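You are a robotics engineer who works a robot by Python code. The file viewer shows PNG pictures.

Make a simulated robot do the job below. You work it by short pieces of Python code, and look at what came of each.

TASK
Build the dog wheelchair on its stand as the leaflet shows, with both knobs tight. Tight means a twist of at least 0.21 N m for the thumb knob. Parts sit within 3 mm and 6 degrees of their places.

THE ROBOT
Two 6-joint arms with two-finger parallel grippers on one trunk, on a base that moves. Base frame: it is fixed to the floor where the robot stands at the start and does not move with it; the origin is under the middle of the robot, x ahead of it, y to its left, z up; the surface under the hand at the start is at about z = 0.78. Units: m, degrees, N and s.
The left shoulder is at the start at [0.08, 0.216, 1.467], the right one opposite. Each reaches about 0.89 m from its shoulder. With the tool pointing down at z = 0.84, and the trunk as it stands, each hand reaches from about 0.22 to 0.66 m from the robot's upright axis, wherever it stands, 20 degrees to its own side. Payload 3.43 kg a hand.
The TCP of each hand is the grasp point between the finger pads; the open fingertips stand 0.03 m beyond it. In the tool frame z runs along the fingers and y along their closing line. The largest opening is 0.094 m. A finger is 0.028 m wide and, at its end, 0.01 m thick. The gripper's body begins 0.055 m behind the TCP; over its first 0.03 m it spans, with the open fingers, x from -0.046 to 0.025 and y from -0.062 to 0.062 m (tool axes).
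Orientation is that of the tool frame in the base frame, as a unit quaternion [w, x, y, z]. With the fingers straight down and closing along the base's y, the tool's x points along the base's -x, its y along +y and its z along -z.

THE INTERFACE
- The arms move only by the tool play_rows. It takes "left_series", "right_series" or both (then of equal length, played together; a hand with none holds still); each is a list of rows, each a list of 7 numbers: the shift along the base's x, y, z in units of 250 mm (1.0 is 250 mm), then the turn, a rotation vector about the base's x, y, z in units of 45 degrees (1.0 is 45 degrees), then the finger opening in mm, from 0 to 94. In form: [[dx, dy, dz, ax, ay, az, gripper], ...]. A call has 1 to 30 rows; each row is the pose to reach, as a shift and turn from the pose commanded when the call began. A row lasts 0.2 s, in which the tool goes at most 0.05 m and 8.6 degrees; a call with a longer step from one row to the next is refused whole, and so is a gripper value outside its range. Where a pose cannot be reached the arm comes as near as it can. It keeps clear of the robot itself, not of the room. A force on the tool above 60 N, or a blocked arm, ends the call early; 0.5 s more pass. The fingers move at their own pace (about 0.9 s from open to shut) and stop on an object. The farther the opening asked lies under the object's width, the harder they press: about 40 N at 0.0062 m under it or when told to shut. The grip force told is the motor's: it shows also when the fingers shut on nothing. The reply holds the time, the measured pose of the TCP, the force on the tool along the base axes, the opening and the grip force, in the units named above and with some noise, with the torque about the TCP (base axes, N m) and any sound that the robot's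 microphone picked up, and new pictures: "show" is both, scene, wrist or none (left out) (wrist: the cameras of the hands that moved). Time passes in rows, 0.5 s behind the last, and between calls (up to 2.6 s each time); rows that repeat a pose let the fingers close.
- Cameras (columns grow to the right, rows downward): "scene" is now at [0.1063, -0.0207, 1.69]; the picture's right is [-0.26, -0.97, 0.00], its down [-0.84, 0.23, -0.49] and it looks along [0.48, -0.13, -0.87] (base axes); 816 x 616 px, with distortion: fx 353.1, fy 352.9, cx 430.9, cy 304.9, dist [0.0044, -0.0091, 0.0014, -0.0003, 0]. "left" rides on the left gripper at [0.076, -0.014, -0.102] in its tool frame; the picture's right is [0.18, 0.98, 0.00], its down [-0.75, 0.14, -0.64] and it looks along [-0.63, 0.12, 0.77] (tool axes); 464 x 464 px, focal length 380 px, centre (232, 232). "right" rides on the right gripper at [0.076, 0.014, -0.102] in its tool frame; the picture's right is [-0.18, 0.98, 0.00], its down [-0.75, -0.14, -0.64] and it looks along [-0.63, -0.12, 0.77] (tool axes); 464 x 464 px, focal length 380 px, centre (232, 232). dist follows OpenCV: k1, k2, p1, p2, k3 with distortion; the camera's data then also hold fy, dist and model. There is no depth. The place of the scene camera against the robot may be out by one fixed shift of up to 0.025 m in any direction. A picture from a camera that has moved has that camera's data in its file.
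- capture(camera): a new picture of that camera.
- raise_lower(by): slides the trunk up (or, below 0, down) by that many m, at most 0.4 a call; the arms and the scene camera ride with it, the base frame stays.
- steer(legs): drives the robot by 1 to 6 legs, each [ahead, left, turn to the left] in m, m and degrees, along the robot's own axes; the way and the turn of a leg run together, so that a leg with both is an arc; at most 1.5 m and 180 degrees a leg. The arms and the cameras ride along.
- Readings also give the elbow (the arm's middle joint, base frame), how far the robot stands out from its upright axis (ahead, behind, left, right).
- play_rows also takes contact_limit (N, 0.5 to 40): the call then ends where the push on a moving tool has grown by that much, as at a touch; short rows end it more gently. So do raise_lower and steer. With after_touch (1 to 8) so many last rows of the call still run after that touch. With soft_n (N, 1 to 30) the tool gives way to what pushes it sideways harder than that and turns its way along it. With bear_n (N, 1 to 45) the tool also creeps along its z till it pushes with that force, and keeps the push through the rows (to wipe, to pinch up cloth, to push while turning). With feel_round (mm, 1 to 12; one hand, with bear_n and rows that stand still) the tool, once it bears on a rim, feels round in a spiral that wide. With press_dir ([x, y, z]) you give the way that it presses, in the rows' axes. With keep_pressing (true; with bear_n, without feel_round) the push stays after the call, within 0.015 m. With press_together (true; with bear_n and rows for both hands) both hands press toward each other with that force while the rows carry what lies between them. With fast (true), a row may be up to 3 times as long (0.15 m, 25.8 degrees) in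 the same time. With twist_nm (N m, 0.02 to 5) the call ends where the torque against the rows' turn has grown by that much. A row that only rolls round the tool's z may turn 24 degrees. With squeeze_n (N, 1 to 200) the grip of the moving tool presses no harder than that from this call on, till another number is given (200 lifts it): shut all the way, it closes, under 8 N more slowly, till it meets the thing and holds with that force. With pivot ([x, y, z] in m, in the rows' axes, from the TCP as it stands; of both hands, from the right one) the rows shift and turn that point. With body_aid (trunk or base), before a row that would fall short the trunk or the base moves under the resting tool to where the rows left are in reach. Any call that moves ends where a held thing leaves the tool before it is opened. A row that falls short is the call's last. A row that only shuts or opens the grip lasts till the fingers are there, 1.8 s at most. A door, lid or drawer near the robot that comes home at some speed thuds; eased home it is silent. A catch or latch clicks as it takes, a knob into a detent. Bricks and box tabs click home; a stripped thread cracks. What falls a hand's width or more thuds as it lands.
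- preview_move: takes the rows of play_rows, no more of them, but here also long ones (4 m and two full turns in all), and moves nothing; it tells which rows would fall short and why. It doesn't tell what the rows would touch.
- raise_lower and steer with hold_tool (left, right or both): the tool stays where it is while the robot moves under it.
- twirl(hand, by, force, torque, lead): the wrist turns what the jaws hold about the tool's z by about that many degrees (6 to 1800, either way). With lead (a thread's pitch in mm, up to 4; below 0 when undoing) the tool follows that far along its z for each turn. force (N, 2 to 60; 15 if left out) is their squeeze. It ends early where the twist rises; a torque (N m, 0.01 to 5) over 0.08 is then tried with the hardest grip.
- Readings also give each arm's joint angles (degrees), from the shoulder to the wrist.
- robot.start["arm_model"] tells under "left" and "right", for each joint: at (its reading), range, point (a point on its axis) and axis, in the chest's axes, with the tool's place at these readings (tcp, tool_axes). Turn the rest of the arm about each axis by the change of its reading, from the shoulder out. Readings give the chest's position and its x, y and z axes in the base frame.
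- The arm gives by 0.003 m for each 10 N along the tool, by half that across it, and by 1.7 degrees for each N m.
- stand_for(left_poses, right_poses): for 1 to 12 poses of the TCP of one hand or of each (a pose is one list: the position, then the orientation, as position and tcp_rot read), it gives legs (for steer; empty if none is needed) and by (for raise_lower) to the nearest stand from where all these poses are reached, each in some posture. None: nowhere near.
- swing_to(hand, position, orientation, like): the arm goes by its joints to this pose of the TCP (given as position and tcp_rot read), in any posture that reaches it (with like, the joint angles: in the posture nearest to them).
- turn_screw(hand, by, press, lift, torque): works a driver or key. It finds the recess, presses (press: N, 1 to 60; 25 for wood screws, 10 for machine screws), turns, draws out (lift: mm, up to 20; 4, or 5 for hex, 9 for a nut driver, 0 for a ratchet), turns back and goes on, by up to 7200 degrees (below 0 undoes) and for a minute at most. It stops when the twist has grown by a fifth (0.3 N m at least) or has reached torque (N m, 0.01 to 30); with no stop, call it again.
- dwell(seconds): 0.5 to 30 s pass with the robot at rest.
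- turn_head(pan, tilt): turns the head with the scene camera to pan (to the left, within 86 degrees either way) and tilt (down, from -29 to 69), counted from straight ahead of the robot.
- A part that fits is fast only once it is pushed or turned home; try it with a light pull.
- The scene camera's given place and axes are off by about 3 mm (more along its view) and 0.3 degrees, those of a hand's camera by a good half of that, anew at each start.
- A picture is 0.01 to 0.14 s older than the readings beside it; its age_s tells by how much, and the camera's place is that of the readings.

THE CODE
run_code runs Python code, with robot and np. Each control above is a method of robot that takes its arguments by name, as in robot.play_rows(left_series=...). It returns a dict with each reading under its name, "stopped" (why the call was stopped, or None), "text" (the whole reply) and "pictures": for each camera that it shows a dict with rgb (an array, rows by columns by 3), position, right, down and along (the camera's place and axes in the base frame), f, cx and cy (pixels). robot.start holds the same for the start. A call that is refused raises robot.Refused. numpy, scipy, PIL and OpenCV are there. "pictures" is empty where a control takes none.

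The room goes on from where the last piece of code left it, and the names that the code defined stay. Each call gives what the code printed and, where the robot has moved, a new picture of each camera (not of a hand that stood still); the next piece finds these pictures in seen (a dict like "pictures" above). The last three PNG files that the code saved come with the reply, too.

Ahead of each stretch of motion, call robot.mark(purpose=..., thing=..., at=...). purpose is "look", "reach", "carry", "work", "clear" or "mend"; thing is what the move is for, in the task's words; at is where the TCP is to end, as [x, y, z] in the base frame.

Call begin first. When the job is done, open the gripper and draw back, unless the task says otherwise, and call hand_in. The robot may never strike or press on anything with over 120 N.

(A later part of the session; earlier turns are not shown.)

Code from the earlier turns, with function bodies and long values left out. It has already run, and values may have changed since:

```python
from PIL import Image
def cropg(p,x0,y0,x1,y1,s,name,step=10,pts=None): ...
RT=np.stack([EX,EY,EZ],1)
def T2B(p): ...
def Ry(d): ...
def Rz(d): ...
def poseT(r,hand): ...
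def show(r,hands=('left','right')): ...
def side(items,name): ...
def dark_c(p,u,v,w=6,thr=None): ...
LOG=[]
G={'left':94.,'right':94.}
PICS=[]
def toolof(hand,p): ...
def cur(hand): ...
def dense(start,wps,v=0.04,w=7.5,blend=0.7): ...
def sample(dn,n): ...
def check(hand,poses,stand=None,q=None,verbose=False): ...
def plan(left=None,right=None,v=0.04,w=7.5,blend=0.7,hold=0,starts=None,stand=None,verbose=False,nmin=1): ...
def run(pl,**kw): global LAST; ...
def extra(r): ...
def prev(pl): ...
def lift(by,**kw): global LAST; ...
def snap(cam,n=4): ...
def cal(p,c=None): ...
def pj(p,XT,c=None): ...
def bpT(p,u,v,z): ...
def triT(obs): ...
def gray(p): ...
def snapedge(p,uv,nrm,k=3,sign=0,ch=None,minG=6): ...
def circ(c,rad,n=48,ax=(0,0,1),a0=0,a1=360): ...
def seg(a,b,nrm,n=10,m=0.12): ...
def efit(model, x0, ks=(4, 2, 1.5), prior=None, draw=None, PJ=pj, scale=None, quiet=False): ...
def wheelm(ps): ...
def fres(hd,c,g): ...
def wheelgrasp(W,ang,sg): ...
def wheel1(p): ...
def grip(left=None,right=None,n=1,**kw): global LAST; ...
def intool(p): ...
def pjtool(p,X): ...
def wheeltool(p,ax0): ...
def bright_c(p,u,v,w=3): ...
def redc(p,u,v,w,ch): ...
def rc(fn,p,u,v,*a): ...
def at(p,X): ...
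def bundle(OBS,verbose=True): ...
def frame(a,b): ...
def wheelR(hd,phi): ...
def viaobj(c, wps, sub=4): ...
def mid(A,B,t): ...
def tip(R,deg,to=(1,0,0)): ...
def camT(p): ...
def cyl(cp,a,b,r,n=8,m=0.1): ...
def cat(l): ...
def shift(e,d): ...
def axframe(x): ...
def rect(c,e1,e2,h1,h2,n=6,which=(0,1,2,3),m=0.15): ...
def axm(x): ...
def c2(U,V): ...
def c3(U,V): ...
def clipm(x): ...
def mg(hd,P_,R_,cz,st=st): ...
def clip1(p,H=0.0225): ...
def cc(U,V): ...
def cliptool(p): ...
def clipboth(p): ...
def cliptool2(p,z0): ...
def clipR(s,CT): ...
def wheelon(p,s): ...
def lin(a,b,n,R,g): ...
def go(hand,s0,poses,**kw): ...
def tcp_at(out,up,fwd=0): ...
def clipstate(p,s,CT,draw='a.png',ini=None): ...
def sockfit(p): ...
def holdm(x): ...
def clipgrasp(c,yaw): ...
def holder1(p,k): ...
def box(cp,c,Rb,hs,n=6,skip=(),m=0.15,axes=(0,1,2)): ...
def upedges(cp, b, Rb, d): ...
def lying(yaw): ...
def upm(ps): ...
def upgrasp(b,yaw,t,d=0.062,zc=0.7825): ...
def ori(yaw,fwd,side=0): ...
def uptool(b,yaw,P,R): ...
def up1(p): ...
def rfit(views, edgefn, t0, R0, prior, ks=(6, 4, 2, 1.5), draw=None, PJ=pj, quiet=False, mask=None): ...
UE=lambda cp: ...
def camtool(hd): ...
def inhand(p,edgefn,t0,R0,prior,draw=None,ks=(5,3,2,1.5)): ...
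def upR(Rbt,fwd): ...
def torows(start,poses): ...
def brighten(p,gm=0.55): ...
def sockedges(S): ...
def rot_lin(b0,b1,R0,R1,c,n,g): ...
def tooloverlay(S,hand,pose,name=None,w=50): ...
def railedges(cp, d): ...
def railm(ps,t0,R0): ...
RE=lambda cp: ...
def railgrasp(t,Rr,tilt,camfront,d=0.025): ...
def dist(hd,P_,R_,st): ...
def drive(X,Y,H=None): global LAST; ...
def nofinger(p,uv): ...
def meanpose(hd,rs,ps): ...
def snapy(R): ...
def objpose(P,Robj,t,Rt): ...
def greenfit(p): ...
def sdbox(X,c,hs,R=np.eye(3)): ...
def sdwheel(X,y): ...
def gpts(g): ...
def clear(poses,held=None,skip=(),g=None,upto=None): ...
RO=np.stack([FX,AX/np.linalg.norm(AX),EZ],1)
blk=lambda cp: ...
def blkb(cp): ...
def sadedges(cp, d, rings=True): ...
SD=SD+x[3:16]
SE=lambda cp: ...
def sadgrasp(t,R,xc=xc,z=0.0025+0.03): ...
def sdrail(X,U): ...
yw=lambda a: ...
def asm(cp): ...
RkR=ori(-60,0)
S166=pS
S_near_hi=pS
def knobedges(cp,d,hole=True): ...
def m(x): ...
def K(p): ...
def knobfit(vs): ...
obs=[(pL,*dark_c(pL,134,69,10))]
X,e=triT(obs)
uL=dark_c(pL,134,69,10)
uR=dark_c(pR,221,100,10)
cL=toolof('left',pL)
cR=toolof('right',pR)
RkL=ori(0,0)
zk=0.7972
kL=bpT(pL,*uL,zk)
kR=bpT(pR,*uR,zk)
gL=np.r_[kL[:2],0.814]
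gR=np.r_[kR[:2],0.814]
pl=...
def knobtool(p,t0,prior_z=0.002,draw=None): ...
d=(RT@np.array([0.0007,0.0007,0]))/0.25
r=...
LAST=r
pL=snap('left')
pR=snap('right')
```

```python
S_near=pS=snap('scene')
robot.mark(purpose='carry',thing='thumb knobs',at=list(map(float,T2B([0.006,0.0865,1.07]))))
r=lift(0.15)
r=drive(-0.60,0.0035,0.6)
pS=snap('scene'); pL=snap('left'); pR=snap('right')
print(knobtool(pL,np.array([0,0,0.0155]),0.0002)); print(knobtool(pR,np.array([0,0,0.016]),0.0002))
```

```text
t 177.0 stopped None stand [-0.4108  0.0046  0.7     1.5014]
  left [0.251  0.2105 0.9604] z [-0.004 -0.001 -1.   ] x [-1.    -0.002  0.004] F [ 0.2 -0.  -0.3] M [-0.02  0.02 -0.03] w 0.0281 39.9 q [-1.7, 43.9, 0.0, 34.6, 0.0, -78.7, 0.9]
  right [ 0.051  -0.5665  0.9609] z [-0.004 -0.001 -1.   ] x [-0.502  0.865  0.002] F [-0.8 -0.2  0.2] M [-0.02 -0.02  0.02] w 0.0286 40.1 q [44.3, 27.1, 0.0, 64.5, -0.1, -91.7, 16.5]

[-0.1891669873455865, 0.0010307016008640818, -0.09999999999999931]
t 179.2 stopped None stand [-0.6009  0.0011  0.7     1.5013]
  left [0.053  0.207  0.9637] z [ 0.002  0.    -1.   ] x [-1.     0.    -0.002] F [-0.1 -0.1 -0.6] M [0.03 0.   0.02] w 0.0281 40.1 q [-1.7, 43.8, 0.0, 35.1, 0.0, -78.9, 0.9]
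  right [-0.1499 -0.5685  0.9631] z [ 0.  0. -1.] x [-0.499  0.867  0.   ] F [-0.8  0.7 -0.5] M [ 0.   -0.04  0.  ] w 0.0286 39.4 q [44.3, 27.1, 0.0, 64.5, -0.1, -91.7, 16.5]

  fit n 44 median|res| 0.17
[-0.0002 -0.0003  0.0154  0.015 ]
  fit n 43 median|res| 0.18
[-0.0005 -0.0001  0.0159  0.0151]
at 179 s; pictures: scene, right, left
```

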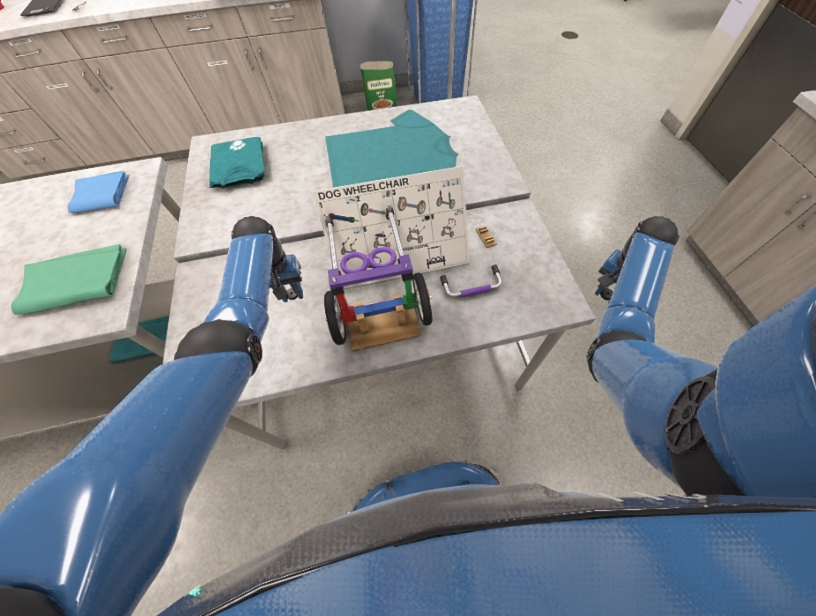

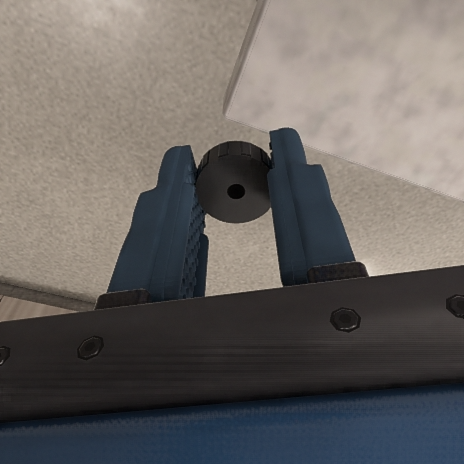

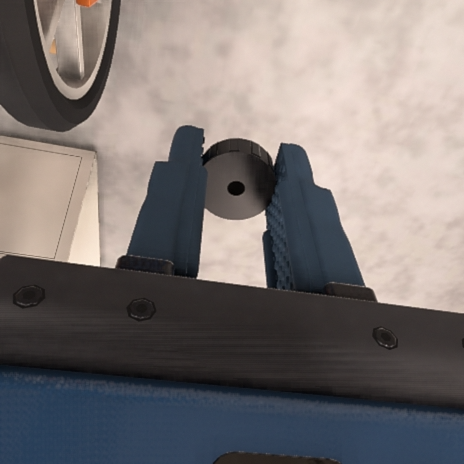

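```python
S179=pS
SEn=lambda cp:tuple(a for a in sadedges(cp,np.r_[SD[:4],0.0001,SD[5:]],rings=False))
def SEb(cp):
    e=sadedges(cp,SD,rings=False); k=np.hypot(e[0][:,0],np.abs(e[0][:,1])-0.085)>0.005; return tuple(a[k] for a in e)
for vs_ in ([S166],[S179],[S_near_hi],[S_near]):
    t_,R_=rfit([(p,camT(p)) for p in vs_],SEb,[0.007,0.001,1.0104],RO@Ry(1),[0.003,0.003,1e-5,1e-4,1e-4,0.02],ks=(2,1.5,1.5),quiet=True); print(t_,np.degrees(np.arctan2(R_[1,0],R_[0,0])))
t_,R_=rfit([(p,camT(p)) for p in (S166,S179,S_near_hi,S_near)],SEb,[0.007,0.001,1.0104],RO@Ry(1),[0.003,0.003,0.003,1e-4,1e-4,0.02],ks=(2,1.5,1.5),draw='a.png'); print(t_)
u=pj(S_near,np.array([[0.007,0.086,1.03],[0.006,-0.084,1.03]]))
side([(S_near,*u[0],14),(S_near,*u[1],14)],'b.png')
```

```text
[0.0076 0.0005 1.0104] -0.485768587833503
[0.0077 0.0005 1.0104] -0.544317552225111
[0.0067 0.0003 1.0104] -0.5190756606337257
[ 0.0073 -0.0001  1.0104] -0.4347270301426073
  fit n 347 median|res| 0.15
  shift mm [-0.8 -0.8  1.9] turn deg [-0.    0.   -0.08]
[0.0062 0.0002 1.0123]
at 179 s; pictures: a.png, b.png
```

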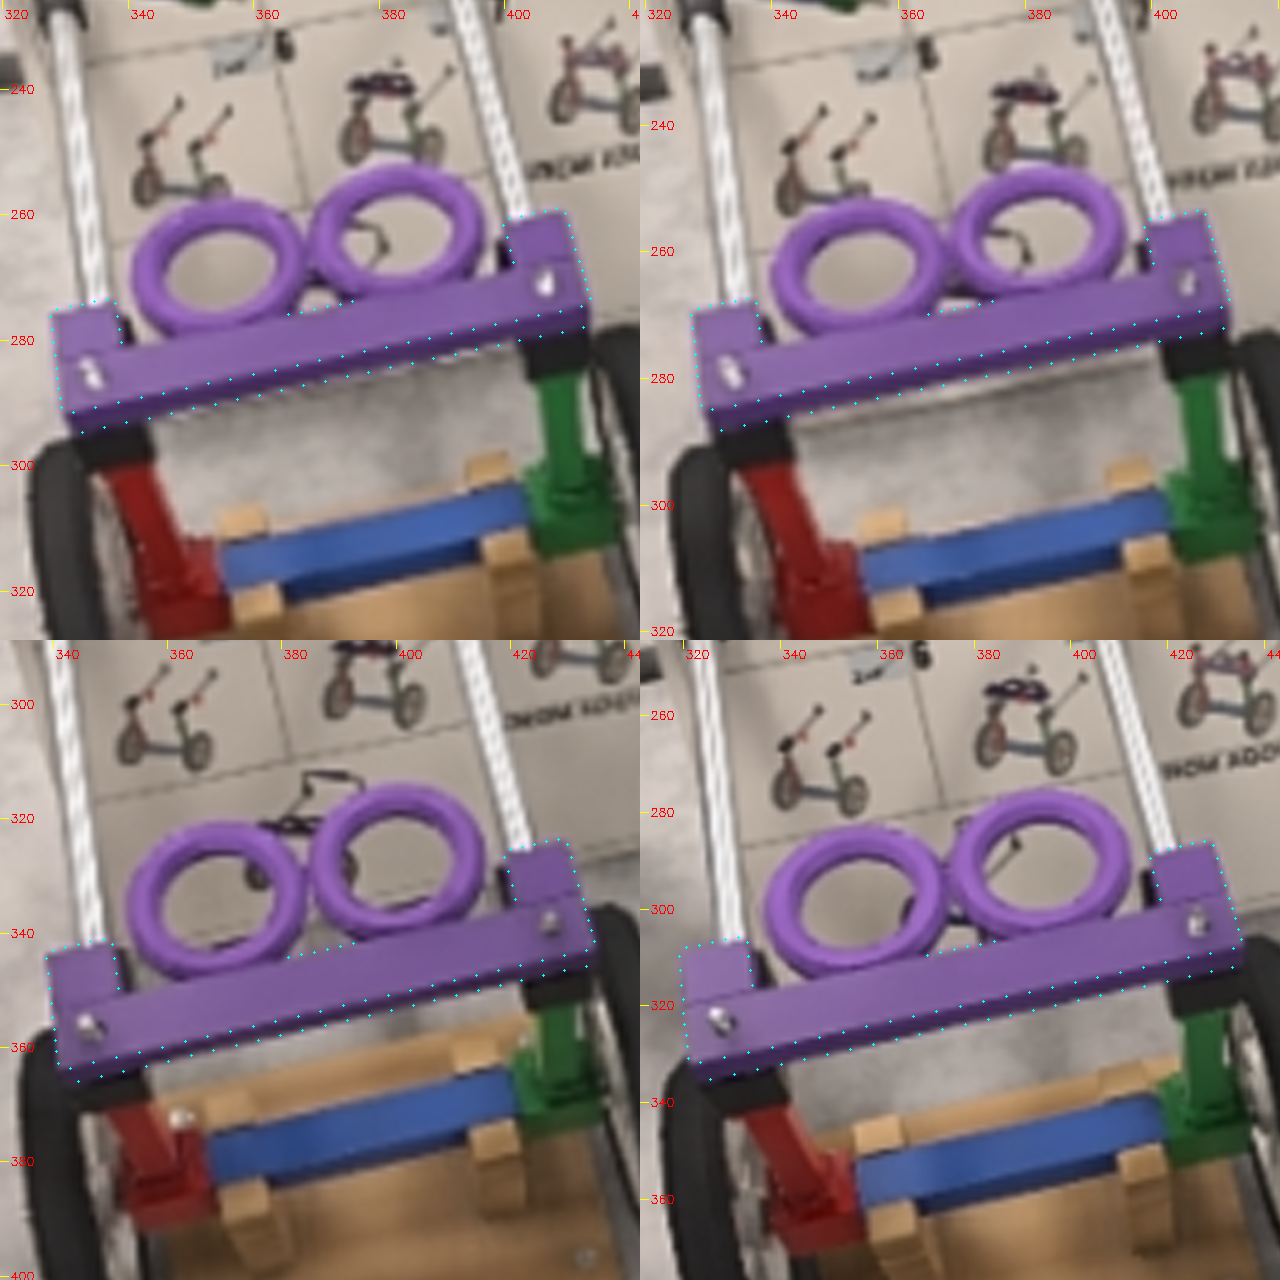

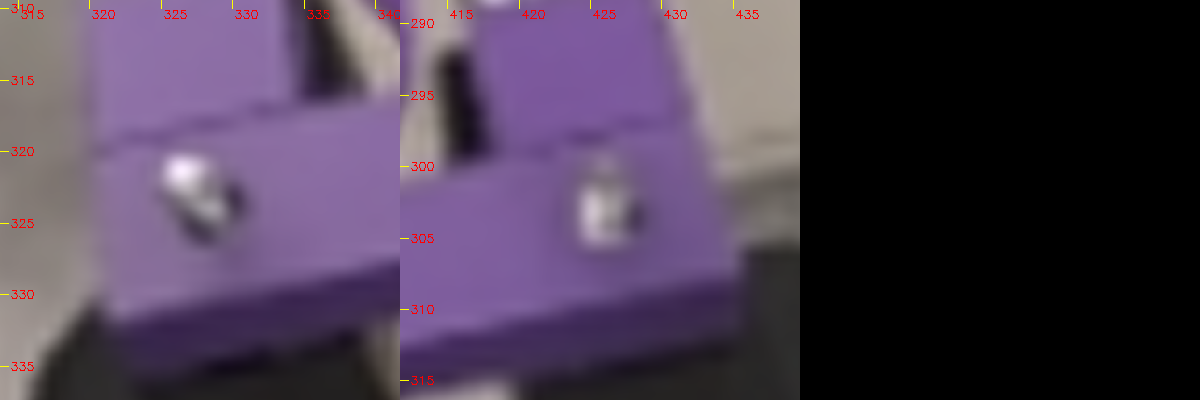

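```python
TR=np.array([0.007,0.086]); TG=np.array([0.0057,-0.0842])
Rk1=Ry(0.8)@ori(0,0)
sL=meanpose('left',[LAST],[pL]); sR=meanpose('right',[LAST],[pR])
pl=plan(left=[(np.array([0.048,0.19,1.04]),Rk1,0),(np.array([0.034,0.135,1.085]),Rk1,0),(np.array([0.024,0.092,1.082]),Rk1,0,0.025),(np.array([0.022,0.086,1.078]),Rk1,0,0.012)],starts={'left':sL}); prev(pl); clear(pl['left'][1],np.array([[0,0,0.033]]),g=28)
robot.mark(purpose='carry',thing='left thumb knob',at=list(map(float,T2B([*TR,1.068]))))
r=run(pl)
pL=snap('left'); pS=snap('scene')
cropg(brighten(pL,0.7),160,50,320,230,5,'a.png',pts=pj(pL,np.array([[*TR,1.037],[*TR,1.025]])))
```

```text
check left rows 8 min margin 8.4 max step 8.9 elbow z 1.23 unreach [] end q [ -14.   37.    0.   68.    0. -106.   14.]
every row is in reach
 clearance {('hand', 'redstud'): (0.0147, 6), ('hand', 'saddle'): (0.0238, 7), ('held', 'redstud'): (0.0153, 7), ('held', 'saddle'): (0.021, 7)}
t 181.0 stopped None stand [-0.6005  0.0012  0.7     1.501 ]
  left [0.025  0.087  1.0763] z [-0.014  0.001 -1.   ] x [-1.    -0.002  0.014] F [0.  0.2 0. ] M [-0.01  0.01 -0.02] w 0.0281 39.8 q [-14.1, 38.4, 0.0, 65.7, 0.1, -105.0, 13.4]
left joints allow a turn about the tool's z of: [180.0, -150.0]
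at 181 s; pictures: scene, left, a.png
```

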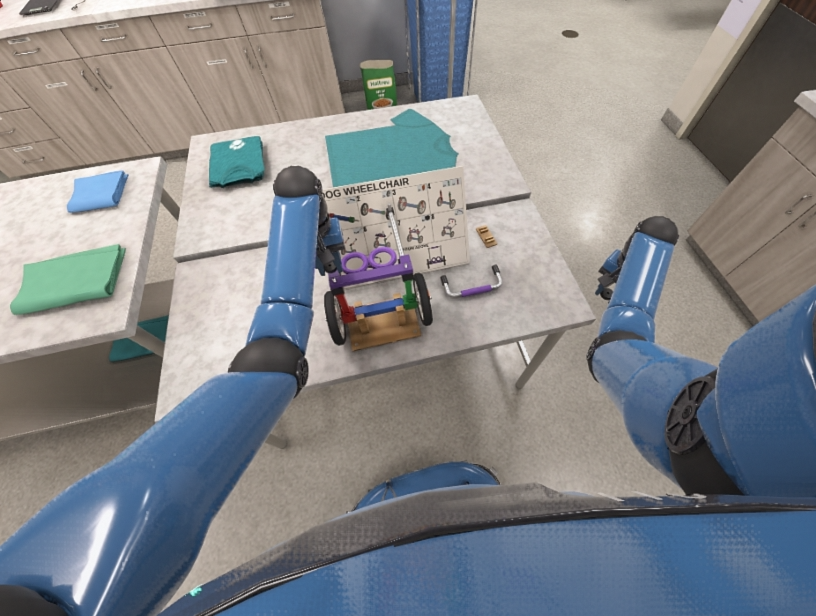

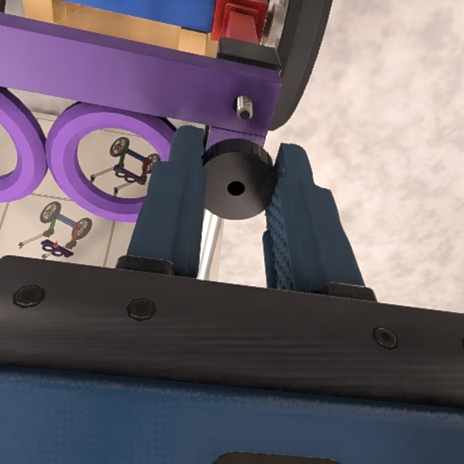

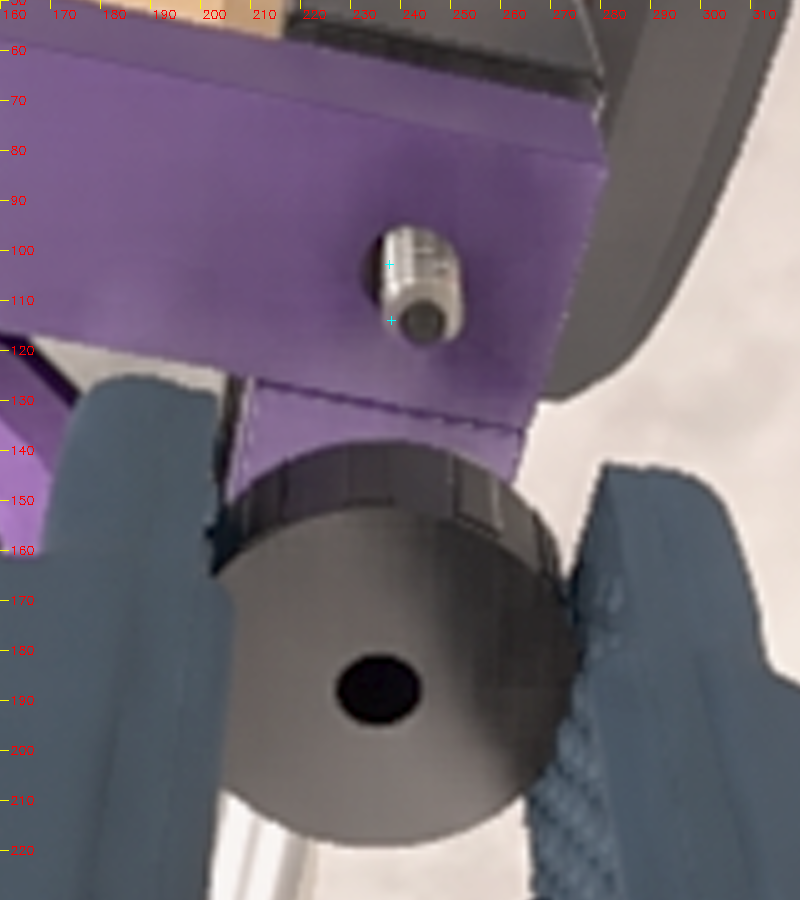

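```python
def SEc(cp):
    e=sadedges(cp,SD); k=(np.hypot(e[0][:,0],np.abs(e[0][:,1])-0.085)>0.005); return tuple(a[k] for a in e)
def nomask(p,uv): return nofinger(p,uv)&(np.hypot(uv[:,0]-236,uv[:,1]-180)>48)
t_,R_=rfit([(brighten(pL,0.7),camT(pL))],SEc,[0.0065,0.0025,1.0115],RO@Ry(1),[0.003,0.003,0.002,1e-4,1e-4,0.01],ks=(4,3,2,1.5),draw='a.png',mask=nomask); print(t_)
Pc,Rc_=toolof('left',pL); print(Pc,poseT(LAST,'left')[0])
u,v=dark_c(pL,244.7,114.2,5); print(u,v)
for dz in (0.024,0.025,0.026): print(bpT(pL,u,v,t_[2]+dz))
print('hole',t_+R_@[0,0.085,SD[2]],'base of stud',bpT(pL,243.6,102.6,t_[2]+SD[2]))
kt=knobtool(pL,np.array([0,0,0.0155]),0.0002); print(kt,Pc+Rc_@[kt[0],kt[1],0.0325])
```

```text
fit n 56 median|res| 0.22
  shift mm [-0.8 -0.   0.6] turn deg [ 0.   0.  -0.1]
[0.0057 0.0025 1.0121]
[0.0254 0.0884 1.0772] [0.025  0.087  1.0763]
244.5753150723155 115.06394456587452
[0.0073 0.0886 1.0361]
[0.0069 0.0885 1.0371]
[0.0065 0.0884 1.0381]
hole [0.0067 0.0875 1.0257] base of stud [0.0062 0.0883 1.0257]
  fit n 42 median|res| 0.16
[-0.0002 -0.0003  0.0154  0.015 ] [0.0252 0.0883 1.0447]
at 181 s; pictures: a.png
```

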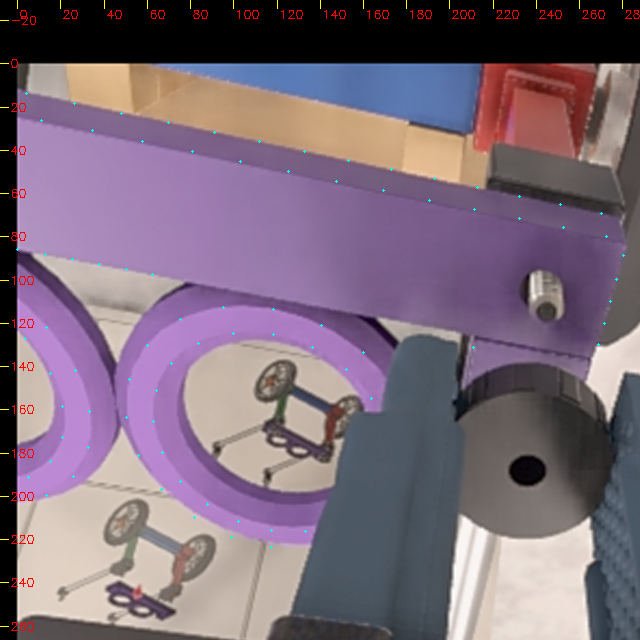

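```python
ck=np.array([-0.0002,-0.0002,0.0325]); b0=Pc+Rc_@ck; tg=np.array([0.0066,0.0884])
ps=rot_lin(b0,np.r_[tg+[0.003,0],1.0435],Rc_,Rc_,ck,3,0)+rot_lin(np.r_[tg+[0.003,0],1.0435],np.r_[tg,1.042],Rc_,Rc_,ck,1,0)+rot_lin(np.r_[tg,1.042],np.r_[tg-[0.0002,0],1.026],Rc_,Rc_,ck,12,0)
robot.mark(purpose='carry',thing='left thumb knob',at=list(map(float,T2B([*TR,1.068]))))
r=go('left',(Pc,Rc_),ps,contact_limit=4)
P_,R_=poseT(r,'left'); print('knob bottom',P_+R_@ck)
pL=snap('left'); cropg(brighten(pL,0.7),160,80,320,240,5,'a.png'); a,b=toolof('left',pL); print(a+b@ck)
```

```text
t 184.9 stopped stopped in row 16 (left hand): the force on the tool changed by as much as was asked; the commanded pose now lies on the row's line, as far along as the tool got stand [-0.6005  0.0012  0.7     1.501 ]
  left [0.0052 0.0867 1.0607] z [-0.02  0.   -1.  ] x [-1.    0.    0.02] F [-0.1  1.1  1.4] M [-0.05  0.14  0.  ] w 0.0282 40.1 q [-14.5, 34.4, 0.0, 69.9, 0.3, -105.4, 13.8]
left joints allow a turn about the tool's z of: [180.0, -150.0] | stopped in row 16 (left hand): the force on the tool changed by as much as was asked; the commanded pose now lies on the row's line, as far along as the tool got
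knob bottom [0.0047 0.0865 1.0282]
[0.0043 0.0875 1.0289]
at 185 s; pictures: scene, left, a.png
```

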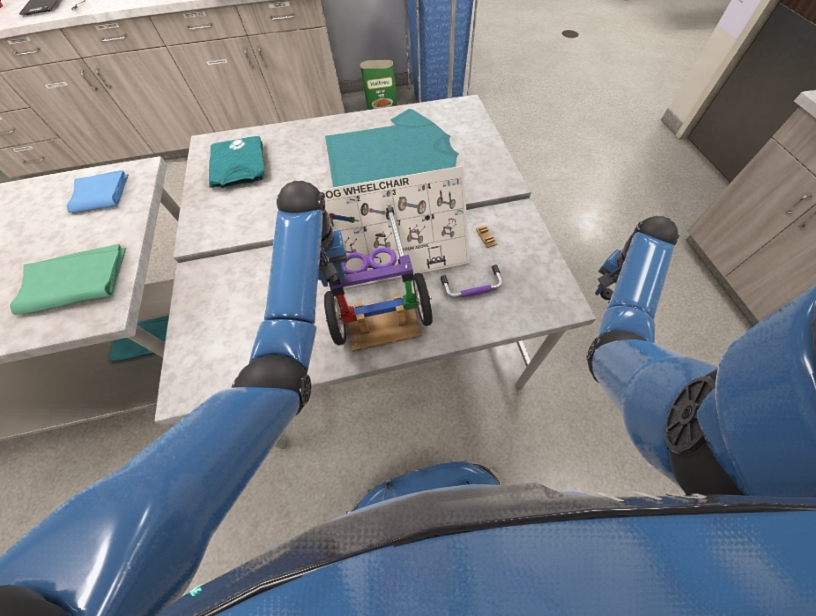

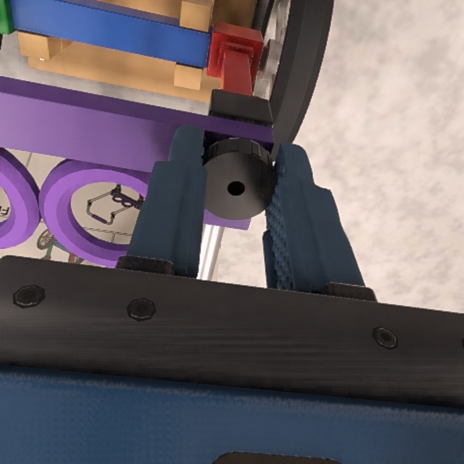

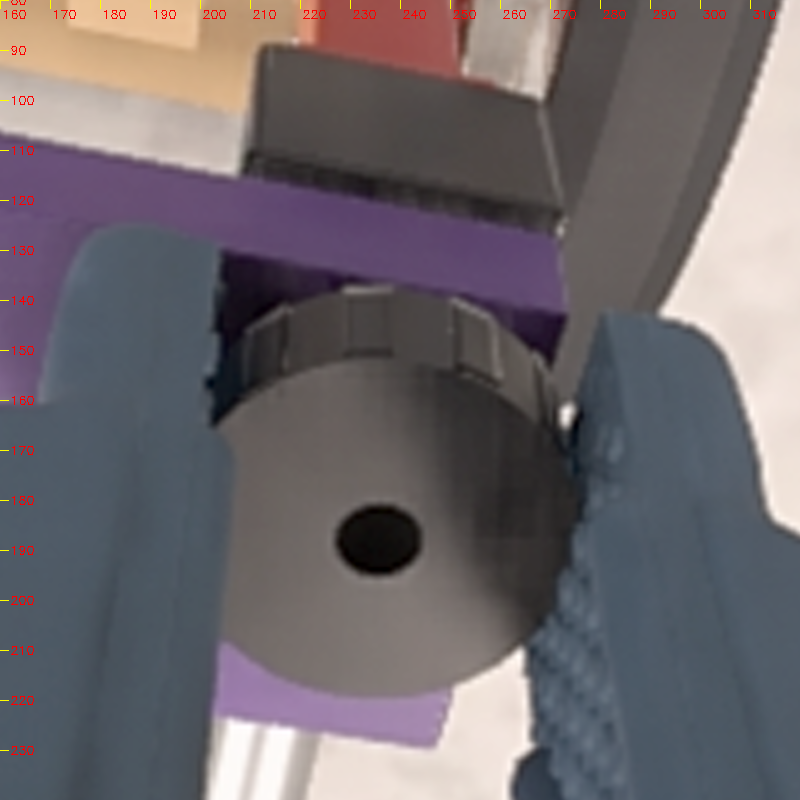

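```python
robot.mark(purpose='work',thing='left thumb knob',at=list(map(float,T2B(P_-[0,0,0.0035]))))
r=robot.twirl(hand='left',by=1800,lead=1.0,torque=0.32); LAST=r; LOG.append(r); show(r,['left']); print(extra(r))
pL=snap('left'); cropg(brighten(pL,0.7),150,70,330,250,5,'a.png'); a,b=toolof('left',pL); print(a+b@ck)
```

```text
t 248.2 stopped None stand [-0.6005  0.0012  0.7     1.501 ]
  left [0.0055 0.0872 1.0573] z [-0.033 -0.001 -0.999] x [ 0.945  0.326 -0.032] F [ 0.2 -0.2  0.2] M [-0.02 -0.01 -0.03] w 0.0444 0.1 q [-14.3, 35.1, 0.0, 68.3, 0.6, -105.2, -147.3]
fingers rolled: 1060.0 | strokes: 7
[0.0041 0.0871 1.0256]
at 248 s; pictures: scene, left, a.png
```

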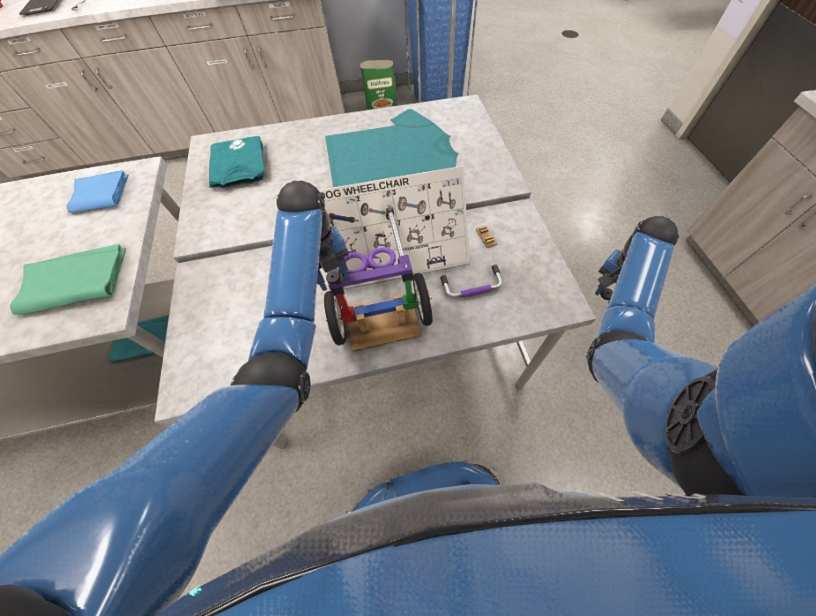

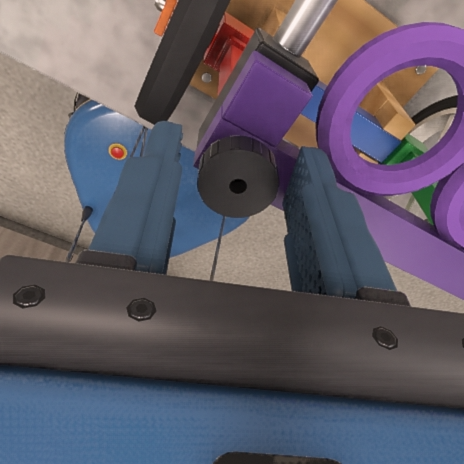

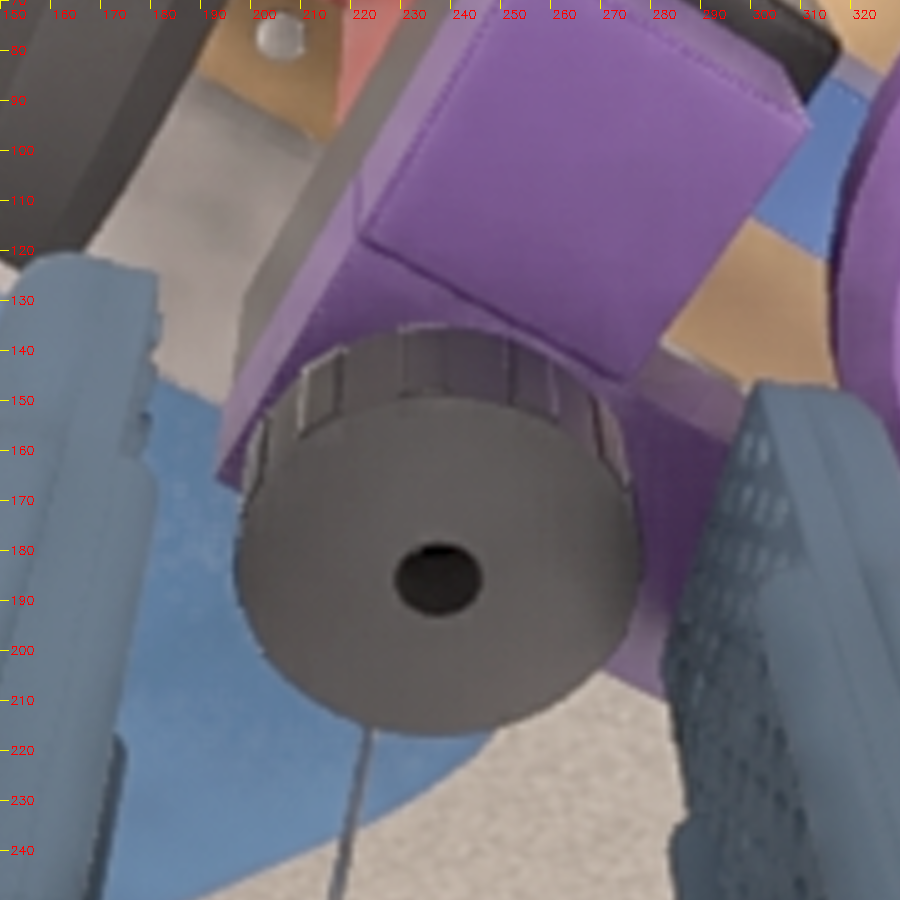

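```python
print(LAST['text']); print({k:v for k,v in LAST.items() if k not in ('text','pictures') and not k.startswith(('left_','right_'))})
kt=knobtool(pL,np.array([0,0,0.0155]),0.002); print(kt)
t_,R_=rfit([(brighten(pL,0.7),camT(pL))],SEc,[0.0065,0.0015,1.0115],RO@Ry(1),[0.003,0.003,0.002,1e-4,1e-4,0.01],ks=(5,3,2,1.5),draw='a.png',mask=nomask); print(t_, 'saddle top',t_[2]+SD[2],'hole',t_+R_@[0,0.085,SD[2]])
print('knob top',a+b@kt[:3])
```

```text
clock: 248.2
left_position: [0.6087, 0.0438, 1.0573]
left_tcp_rot: [-0.005, 1.0, -0.013, -0.016]
left_ft_force: [0.1, -0.2, 0.2]
left_mean force: [0.01, -0.04, -0.4]
left_wrist_torque: [-0.02, 0.0, -0.03]
left_grip_width: 0.0444
left_grasp_force: 0.1
left_joint angles: [-14.3, 35.1, 0.0, 68.3, 0.6, -105.2, -147.3]
left_elbow: [0.3534, 0.2182, 1.226]
right_position: [0.2345, -0.5176, 0.9614]
right_tcp_rot: [-0.002, 0.646, 0.763, -0.001]
right_ft_force: [0.2, -0.5, -0.1]
right_mean force: [0.04, 0.11, -0.13]
right_wrist_torque: [0.03, 0.0, 0.01]
right_grip_width: 0.0286
right_grasp_force: 40.2
right_joint angles: [44.3, 27.1, 0.0, 64.5, -0.1, -91.8, 16.5]
right_elbow: [0.0942, -0.2308, 1.1942]
trunk travel left (down, up): [-0.832, 0.008]
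robot x, y, heading: [0.0109, 0.1754, -19.8]
stands out: [0.712, 0.408, 0.382, 0.63]
chest position: [0.0062, 0.1756, 1.501]
chest axes: [[0.9415, -0.337, -0.0003], [0.337, 0.9415, 0.0001], [0.0002, -0.0002, 1.0]]
head pan, tilt: [-15.2, 60.4]
fingers rolled: 1060.0
strokes: 7
{'stopped': None, 'clock': 248.2, 'trunk travel left (down, up)': [-0.832, 0.008], 'robot x, y, heading': [0.0109, 0.1754, -19.8], 'stands out': [0.712, 0.408, 0.382, 0.63], 'chest position': [0.0062, 0.1756, 1.501], 'chest axes': [[0.9415, -0.337, -0.0003], [0.337, 0.9415, 0.0001], [0.0002, -0.0002, 1.0]], 'head pan, tilt': [-15.2, 60.4], 'fingers rolled': 1060.0, 'strokes': 7}
  fit n 39 median|res| 0.15
[ 0.0031 -0.0002  0.0119  0.0146]
  fit n 48 median|res| 0.13
  shift mm [-1.3  1.7 -0.5] turn deg [-0.    0.   -0.14]
[0.0052 0.0032 1.011 ] saddle top 1.0246669492658291 hole [0.0062 0.0882 1.0247]
knob top [0.0079 0.0883 1.0461]
at 248 s; pictures: a.png
```

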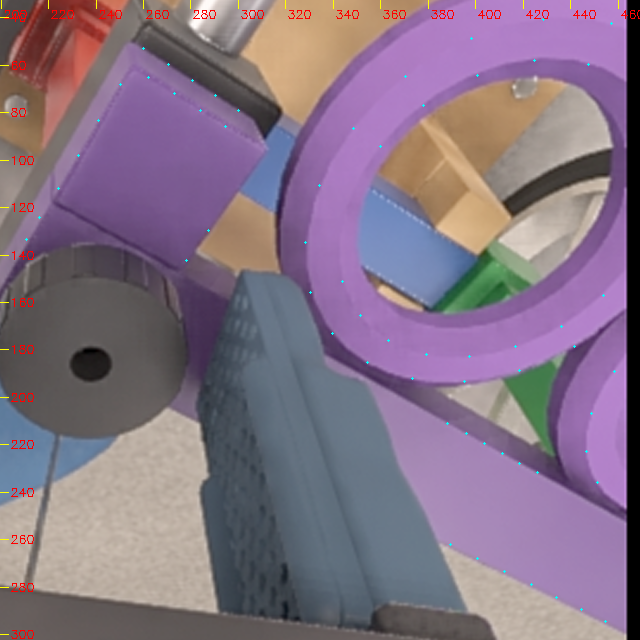

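```python
r=robot.twirl(hand='left',by=900,lead=1.0,torque=0.32); LAST=r; LOG.append(r); show(r,['left']); print(extra(r))
pL=snap('left'); cropg(brighten(pL,0.7),150,70,330,250,5,'a.png'); a,b=toolof('left',pL); print(a+b@ck)
```

```text
t 285.4 stopped it has come off its thread and is still held stand [-0.6005  0.0012  0.7     1.5004]
  left [0.009  0.0862 1.0561] z [-0.035  0.001 -0.999] x [-0.635  0.772  0.023] F [-0.3  0.5  0.9] M [ 0.02  0.03 -0.16] w 0.0284 12.2 q [-14.3, 35.4, 0.0, 67.5, 0.4, -104.8, -36.8]
heard: pop | fingers rolled: 429.0 | strokes: 4 | stopped: it has come off its thread and is still held
[0.0069 0.0856 1.0243]
at 285 s; pictures: scene, left, a.png
```

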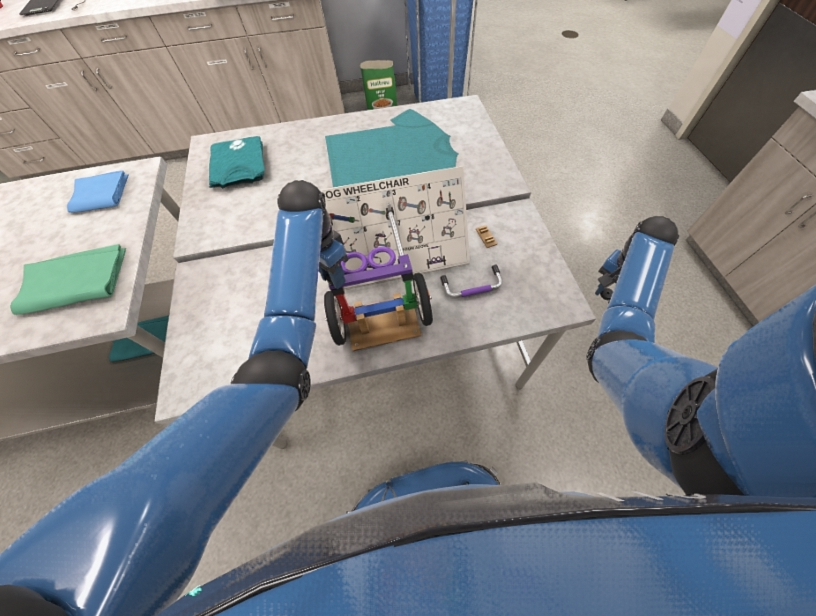

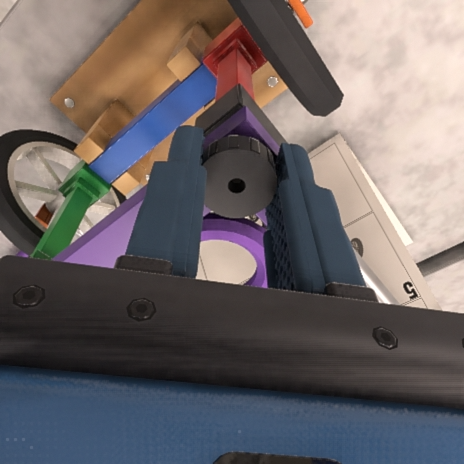

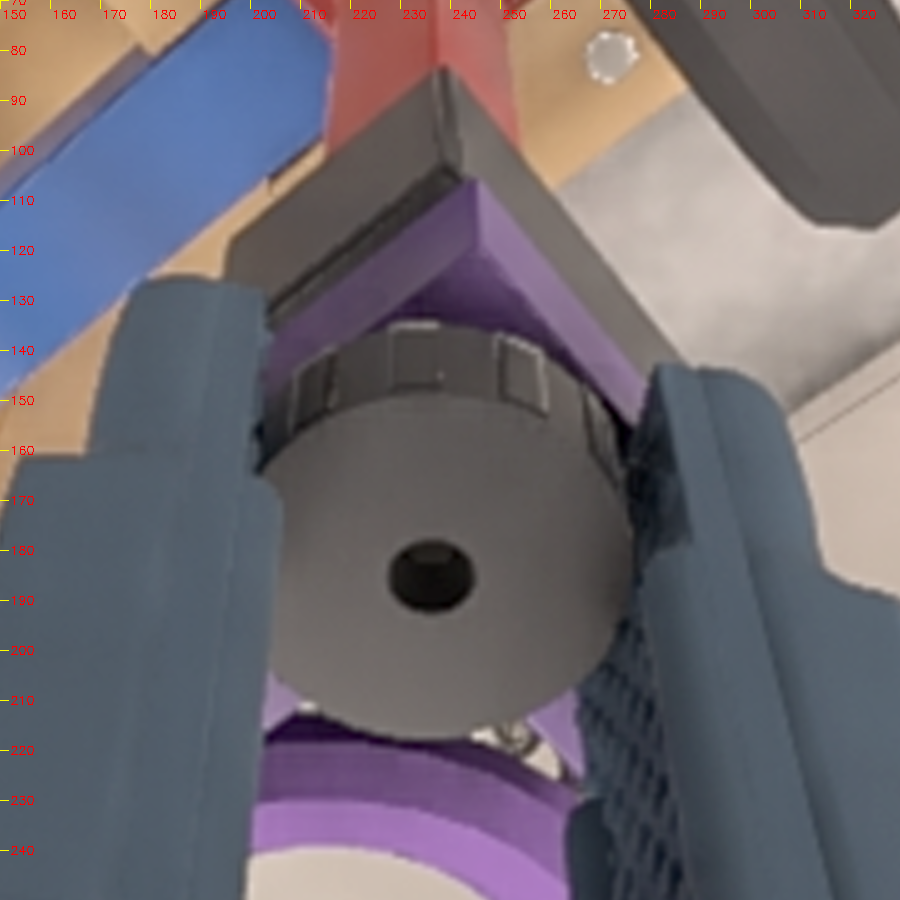

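```python
print(LAST['text'])
pS=snap('scene',8)
a_=cropg(S179,310,200,450,360,5,None,step=20); b_=cropg(pS,310,200,450,360,5,None,step=20)
Image.fromarray(np.hstack([a_,b_])).save('a.png')
cropg(brighten(pL,0.7),0,0,464,300,3,'b.png',step=20)
```

```text
clock: 285.4
left_position: [0.6116, 0.0416, 1.0561]
left_tcp_rot: [-0.017, 0.581, 0.814, -0.004]
left_ft_force: [-0.1, 0.6, 0.9]
left_wrist_torque: [0.03, 0.02, -0.16]
left_grip_width: 0.0284
left_grasp_force: 12.2
left_joint angles: [-14.3, 35.4, 0.0, 67.5, 0.4, -104.8, -36.8]
left_elbow: [0.3576, 0.2172, 1.2249]
right_position: [0.2343, -0.5174, 0.9616]
right_tcp_rot: [-0.001, 0.646, 0.763, 0.0]
right_ft_force: [0.8, 0.0, -0.1]
right_wrist_torque: [0.03, -0.03, 0.0]
right_grip_width: 0.0286
right_grasp_force: 39.7
right_joint angles: [44.3, 27.1, 0.0, 64.5, -0.1, -91.8, 16.5]
right_elbow: [0.0942, -0.2308, 1.1942]
trunk travel left (down, up): [-0.832, 0.008]
robot x, y, heading: [0.0109, 0.1754, -19.8]
stands out: [0.67, 0.408, 0.382, 0.63]
chest position: [0.0059, 0.1768, 1.5004]
chest axes: [[0.9415, -0.3371, 0.0], [0.3371, 0.9415, 0.0001], [-0.0001, -0.0001, 1.0]]
head pan, tilt: [-15.2, 60.4]
heard: pop
fingers rolled: 429.0
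strokes: 4
stopped: it has come off its thread and is still held
at 285 s; pictures: a.png, b.png
```

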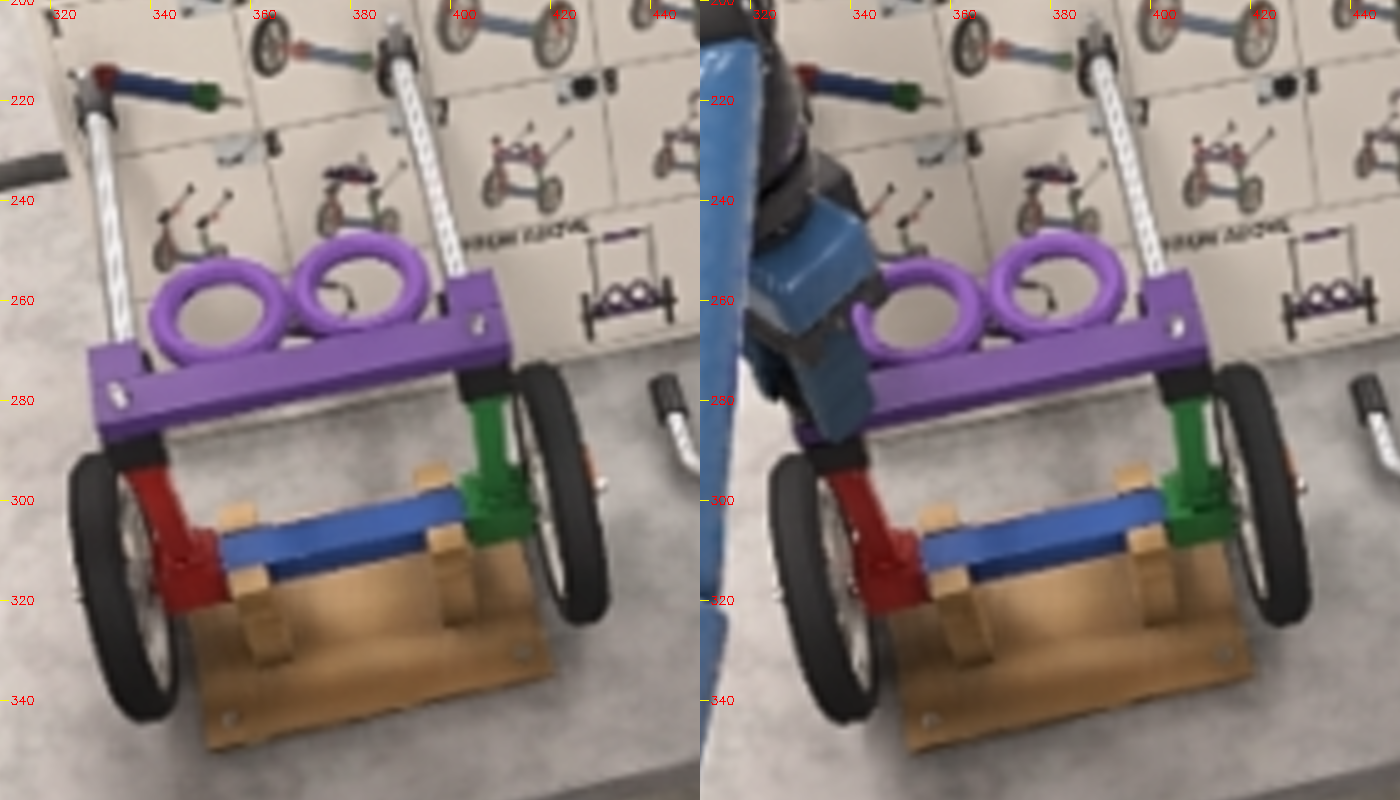

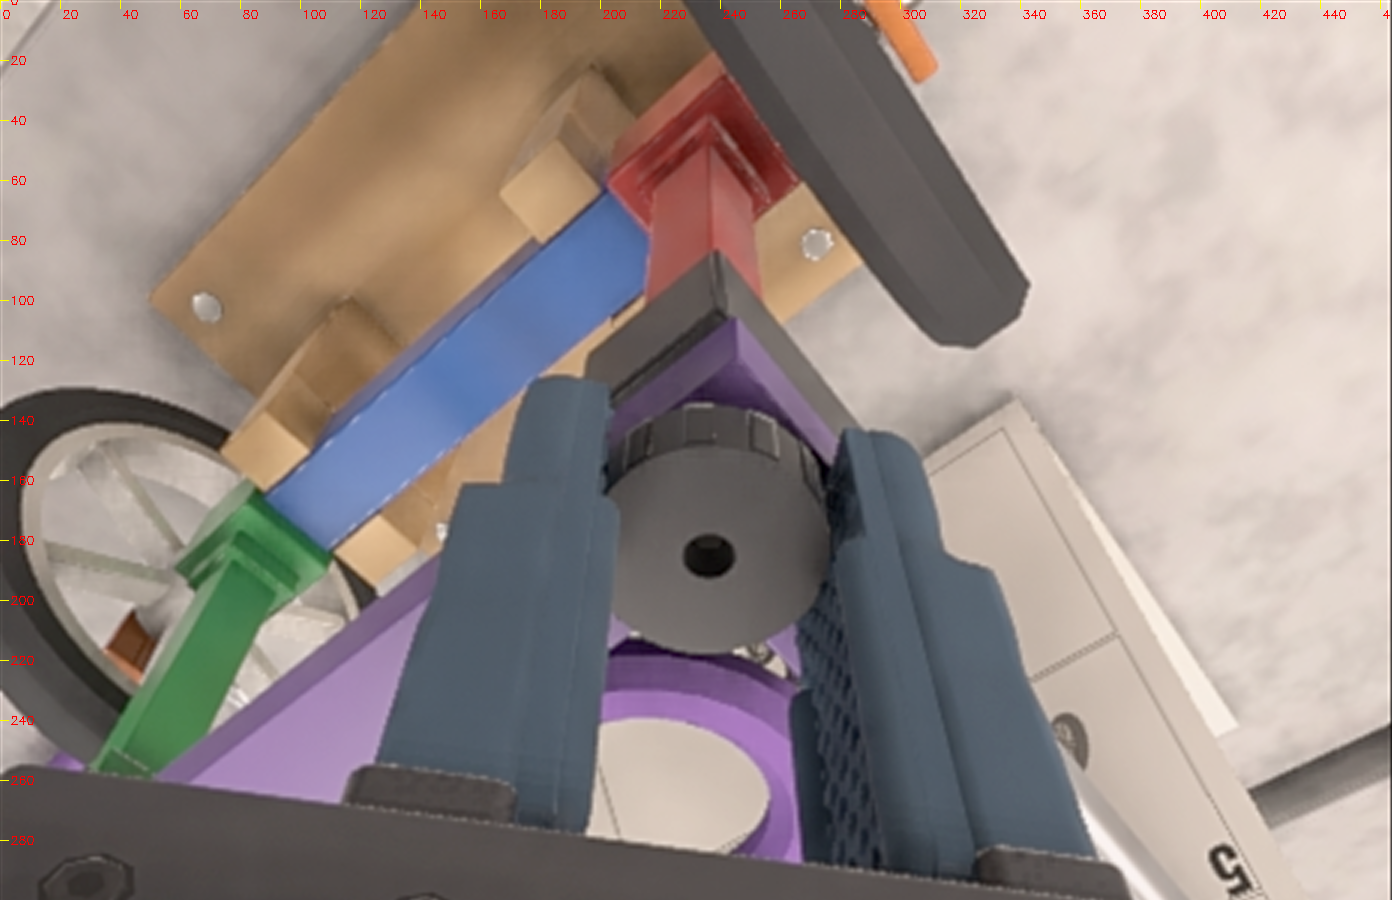

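```python
pL_a=snap('left',8); pS_a=pS
s=meanpose('left',[LAST],[pL_a]); G['left']=0
Rr=Rz(-0.8)@s[1]
robot.mark(purpose='mend',thing='left thumb knob',at=list(map(float,T2B(s[0]+[0,0,0.003]))))
ps=[(s[0]+[0,0,z],Rr,0) for z in (0.0008,0.0016,0.0024,0.0032,0.004,0.004,0.004)]
r=go('left',s,ps,contact_limit=6); print(r.get('left_mean force'))
pL_b=snap('left',8); pS_b=snap('scene',8)
A_=brighten(pL_a,0.7)['rgb']; B_=brighten(pL_b,0.7)['rgb']
Image.fromarray(np.hstack([cropg(A_,160,0,320,240,4,None,step=20),cropg(B_,160,0,320,240,4,None,step=20)])).save('a.png')
Image.fromarray(np.hstack([cropg(pS_a,315,240,440,350,6,None,step=20),cropg(pS_b,315,240,440,350,6,None,step=20)])).save('b.png')
```

```text
t 287.0 stopped None stand [-0.6005  0.0012  0.7     1.5012]
  left [0.008  0.0868 1.059 ] z [-0.035  0.001 -0.999] x [-0.636  0.771  0.023] F [ 0.2 -0.8 -3.4] M [ 0.1   0.05 -0.02] w 0.0279 38.3 q [-14.4, 35.5, 0.0, 67.8, 0.3, -105.3, -36.8]
left joints allow a turn about the tool's z of: [130.0, -210.0]
[-0.36, -1.11, -3.06]
at 287 s; pictures: scene, a.png, b.png
```

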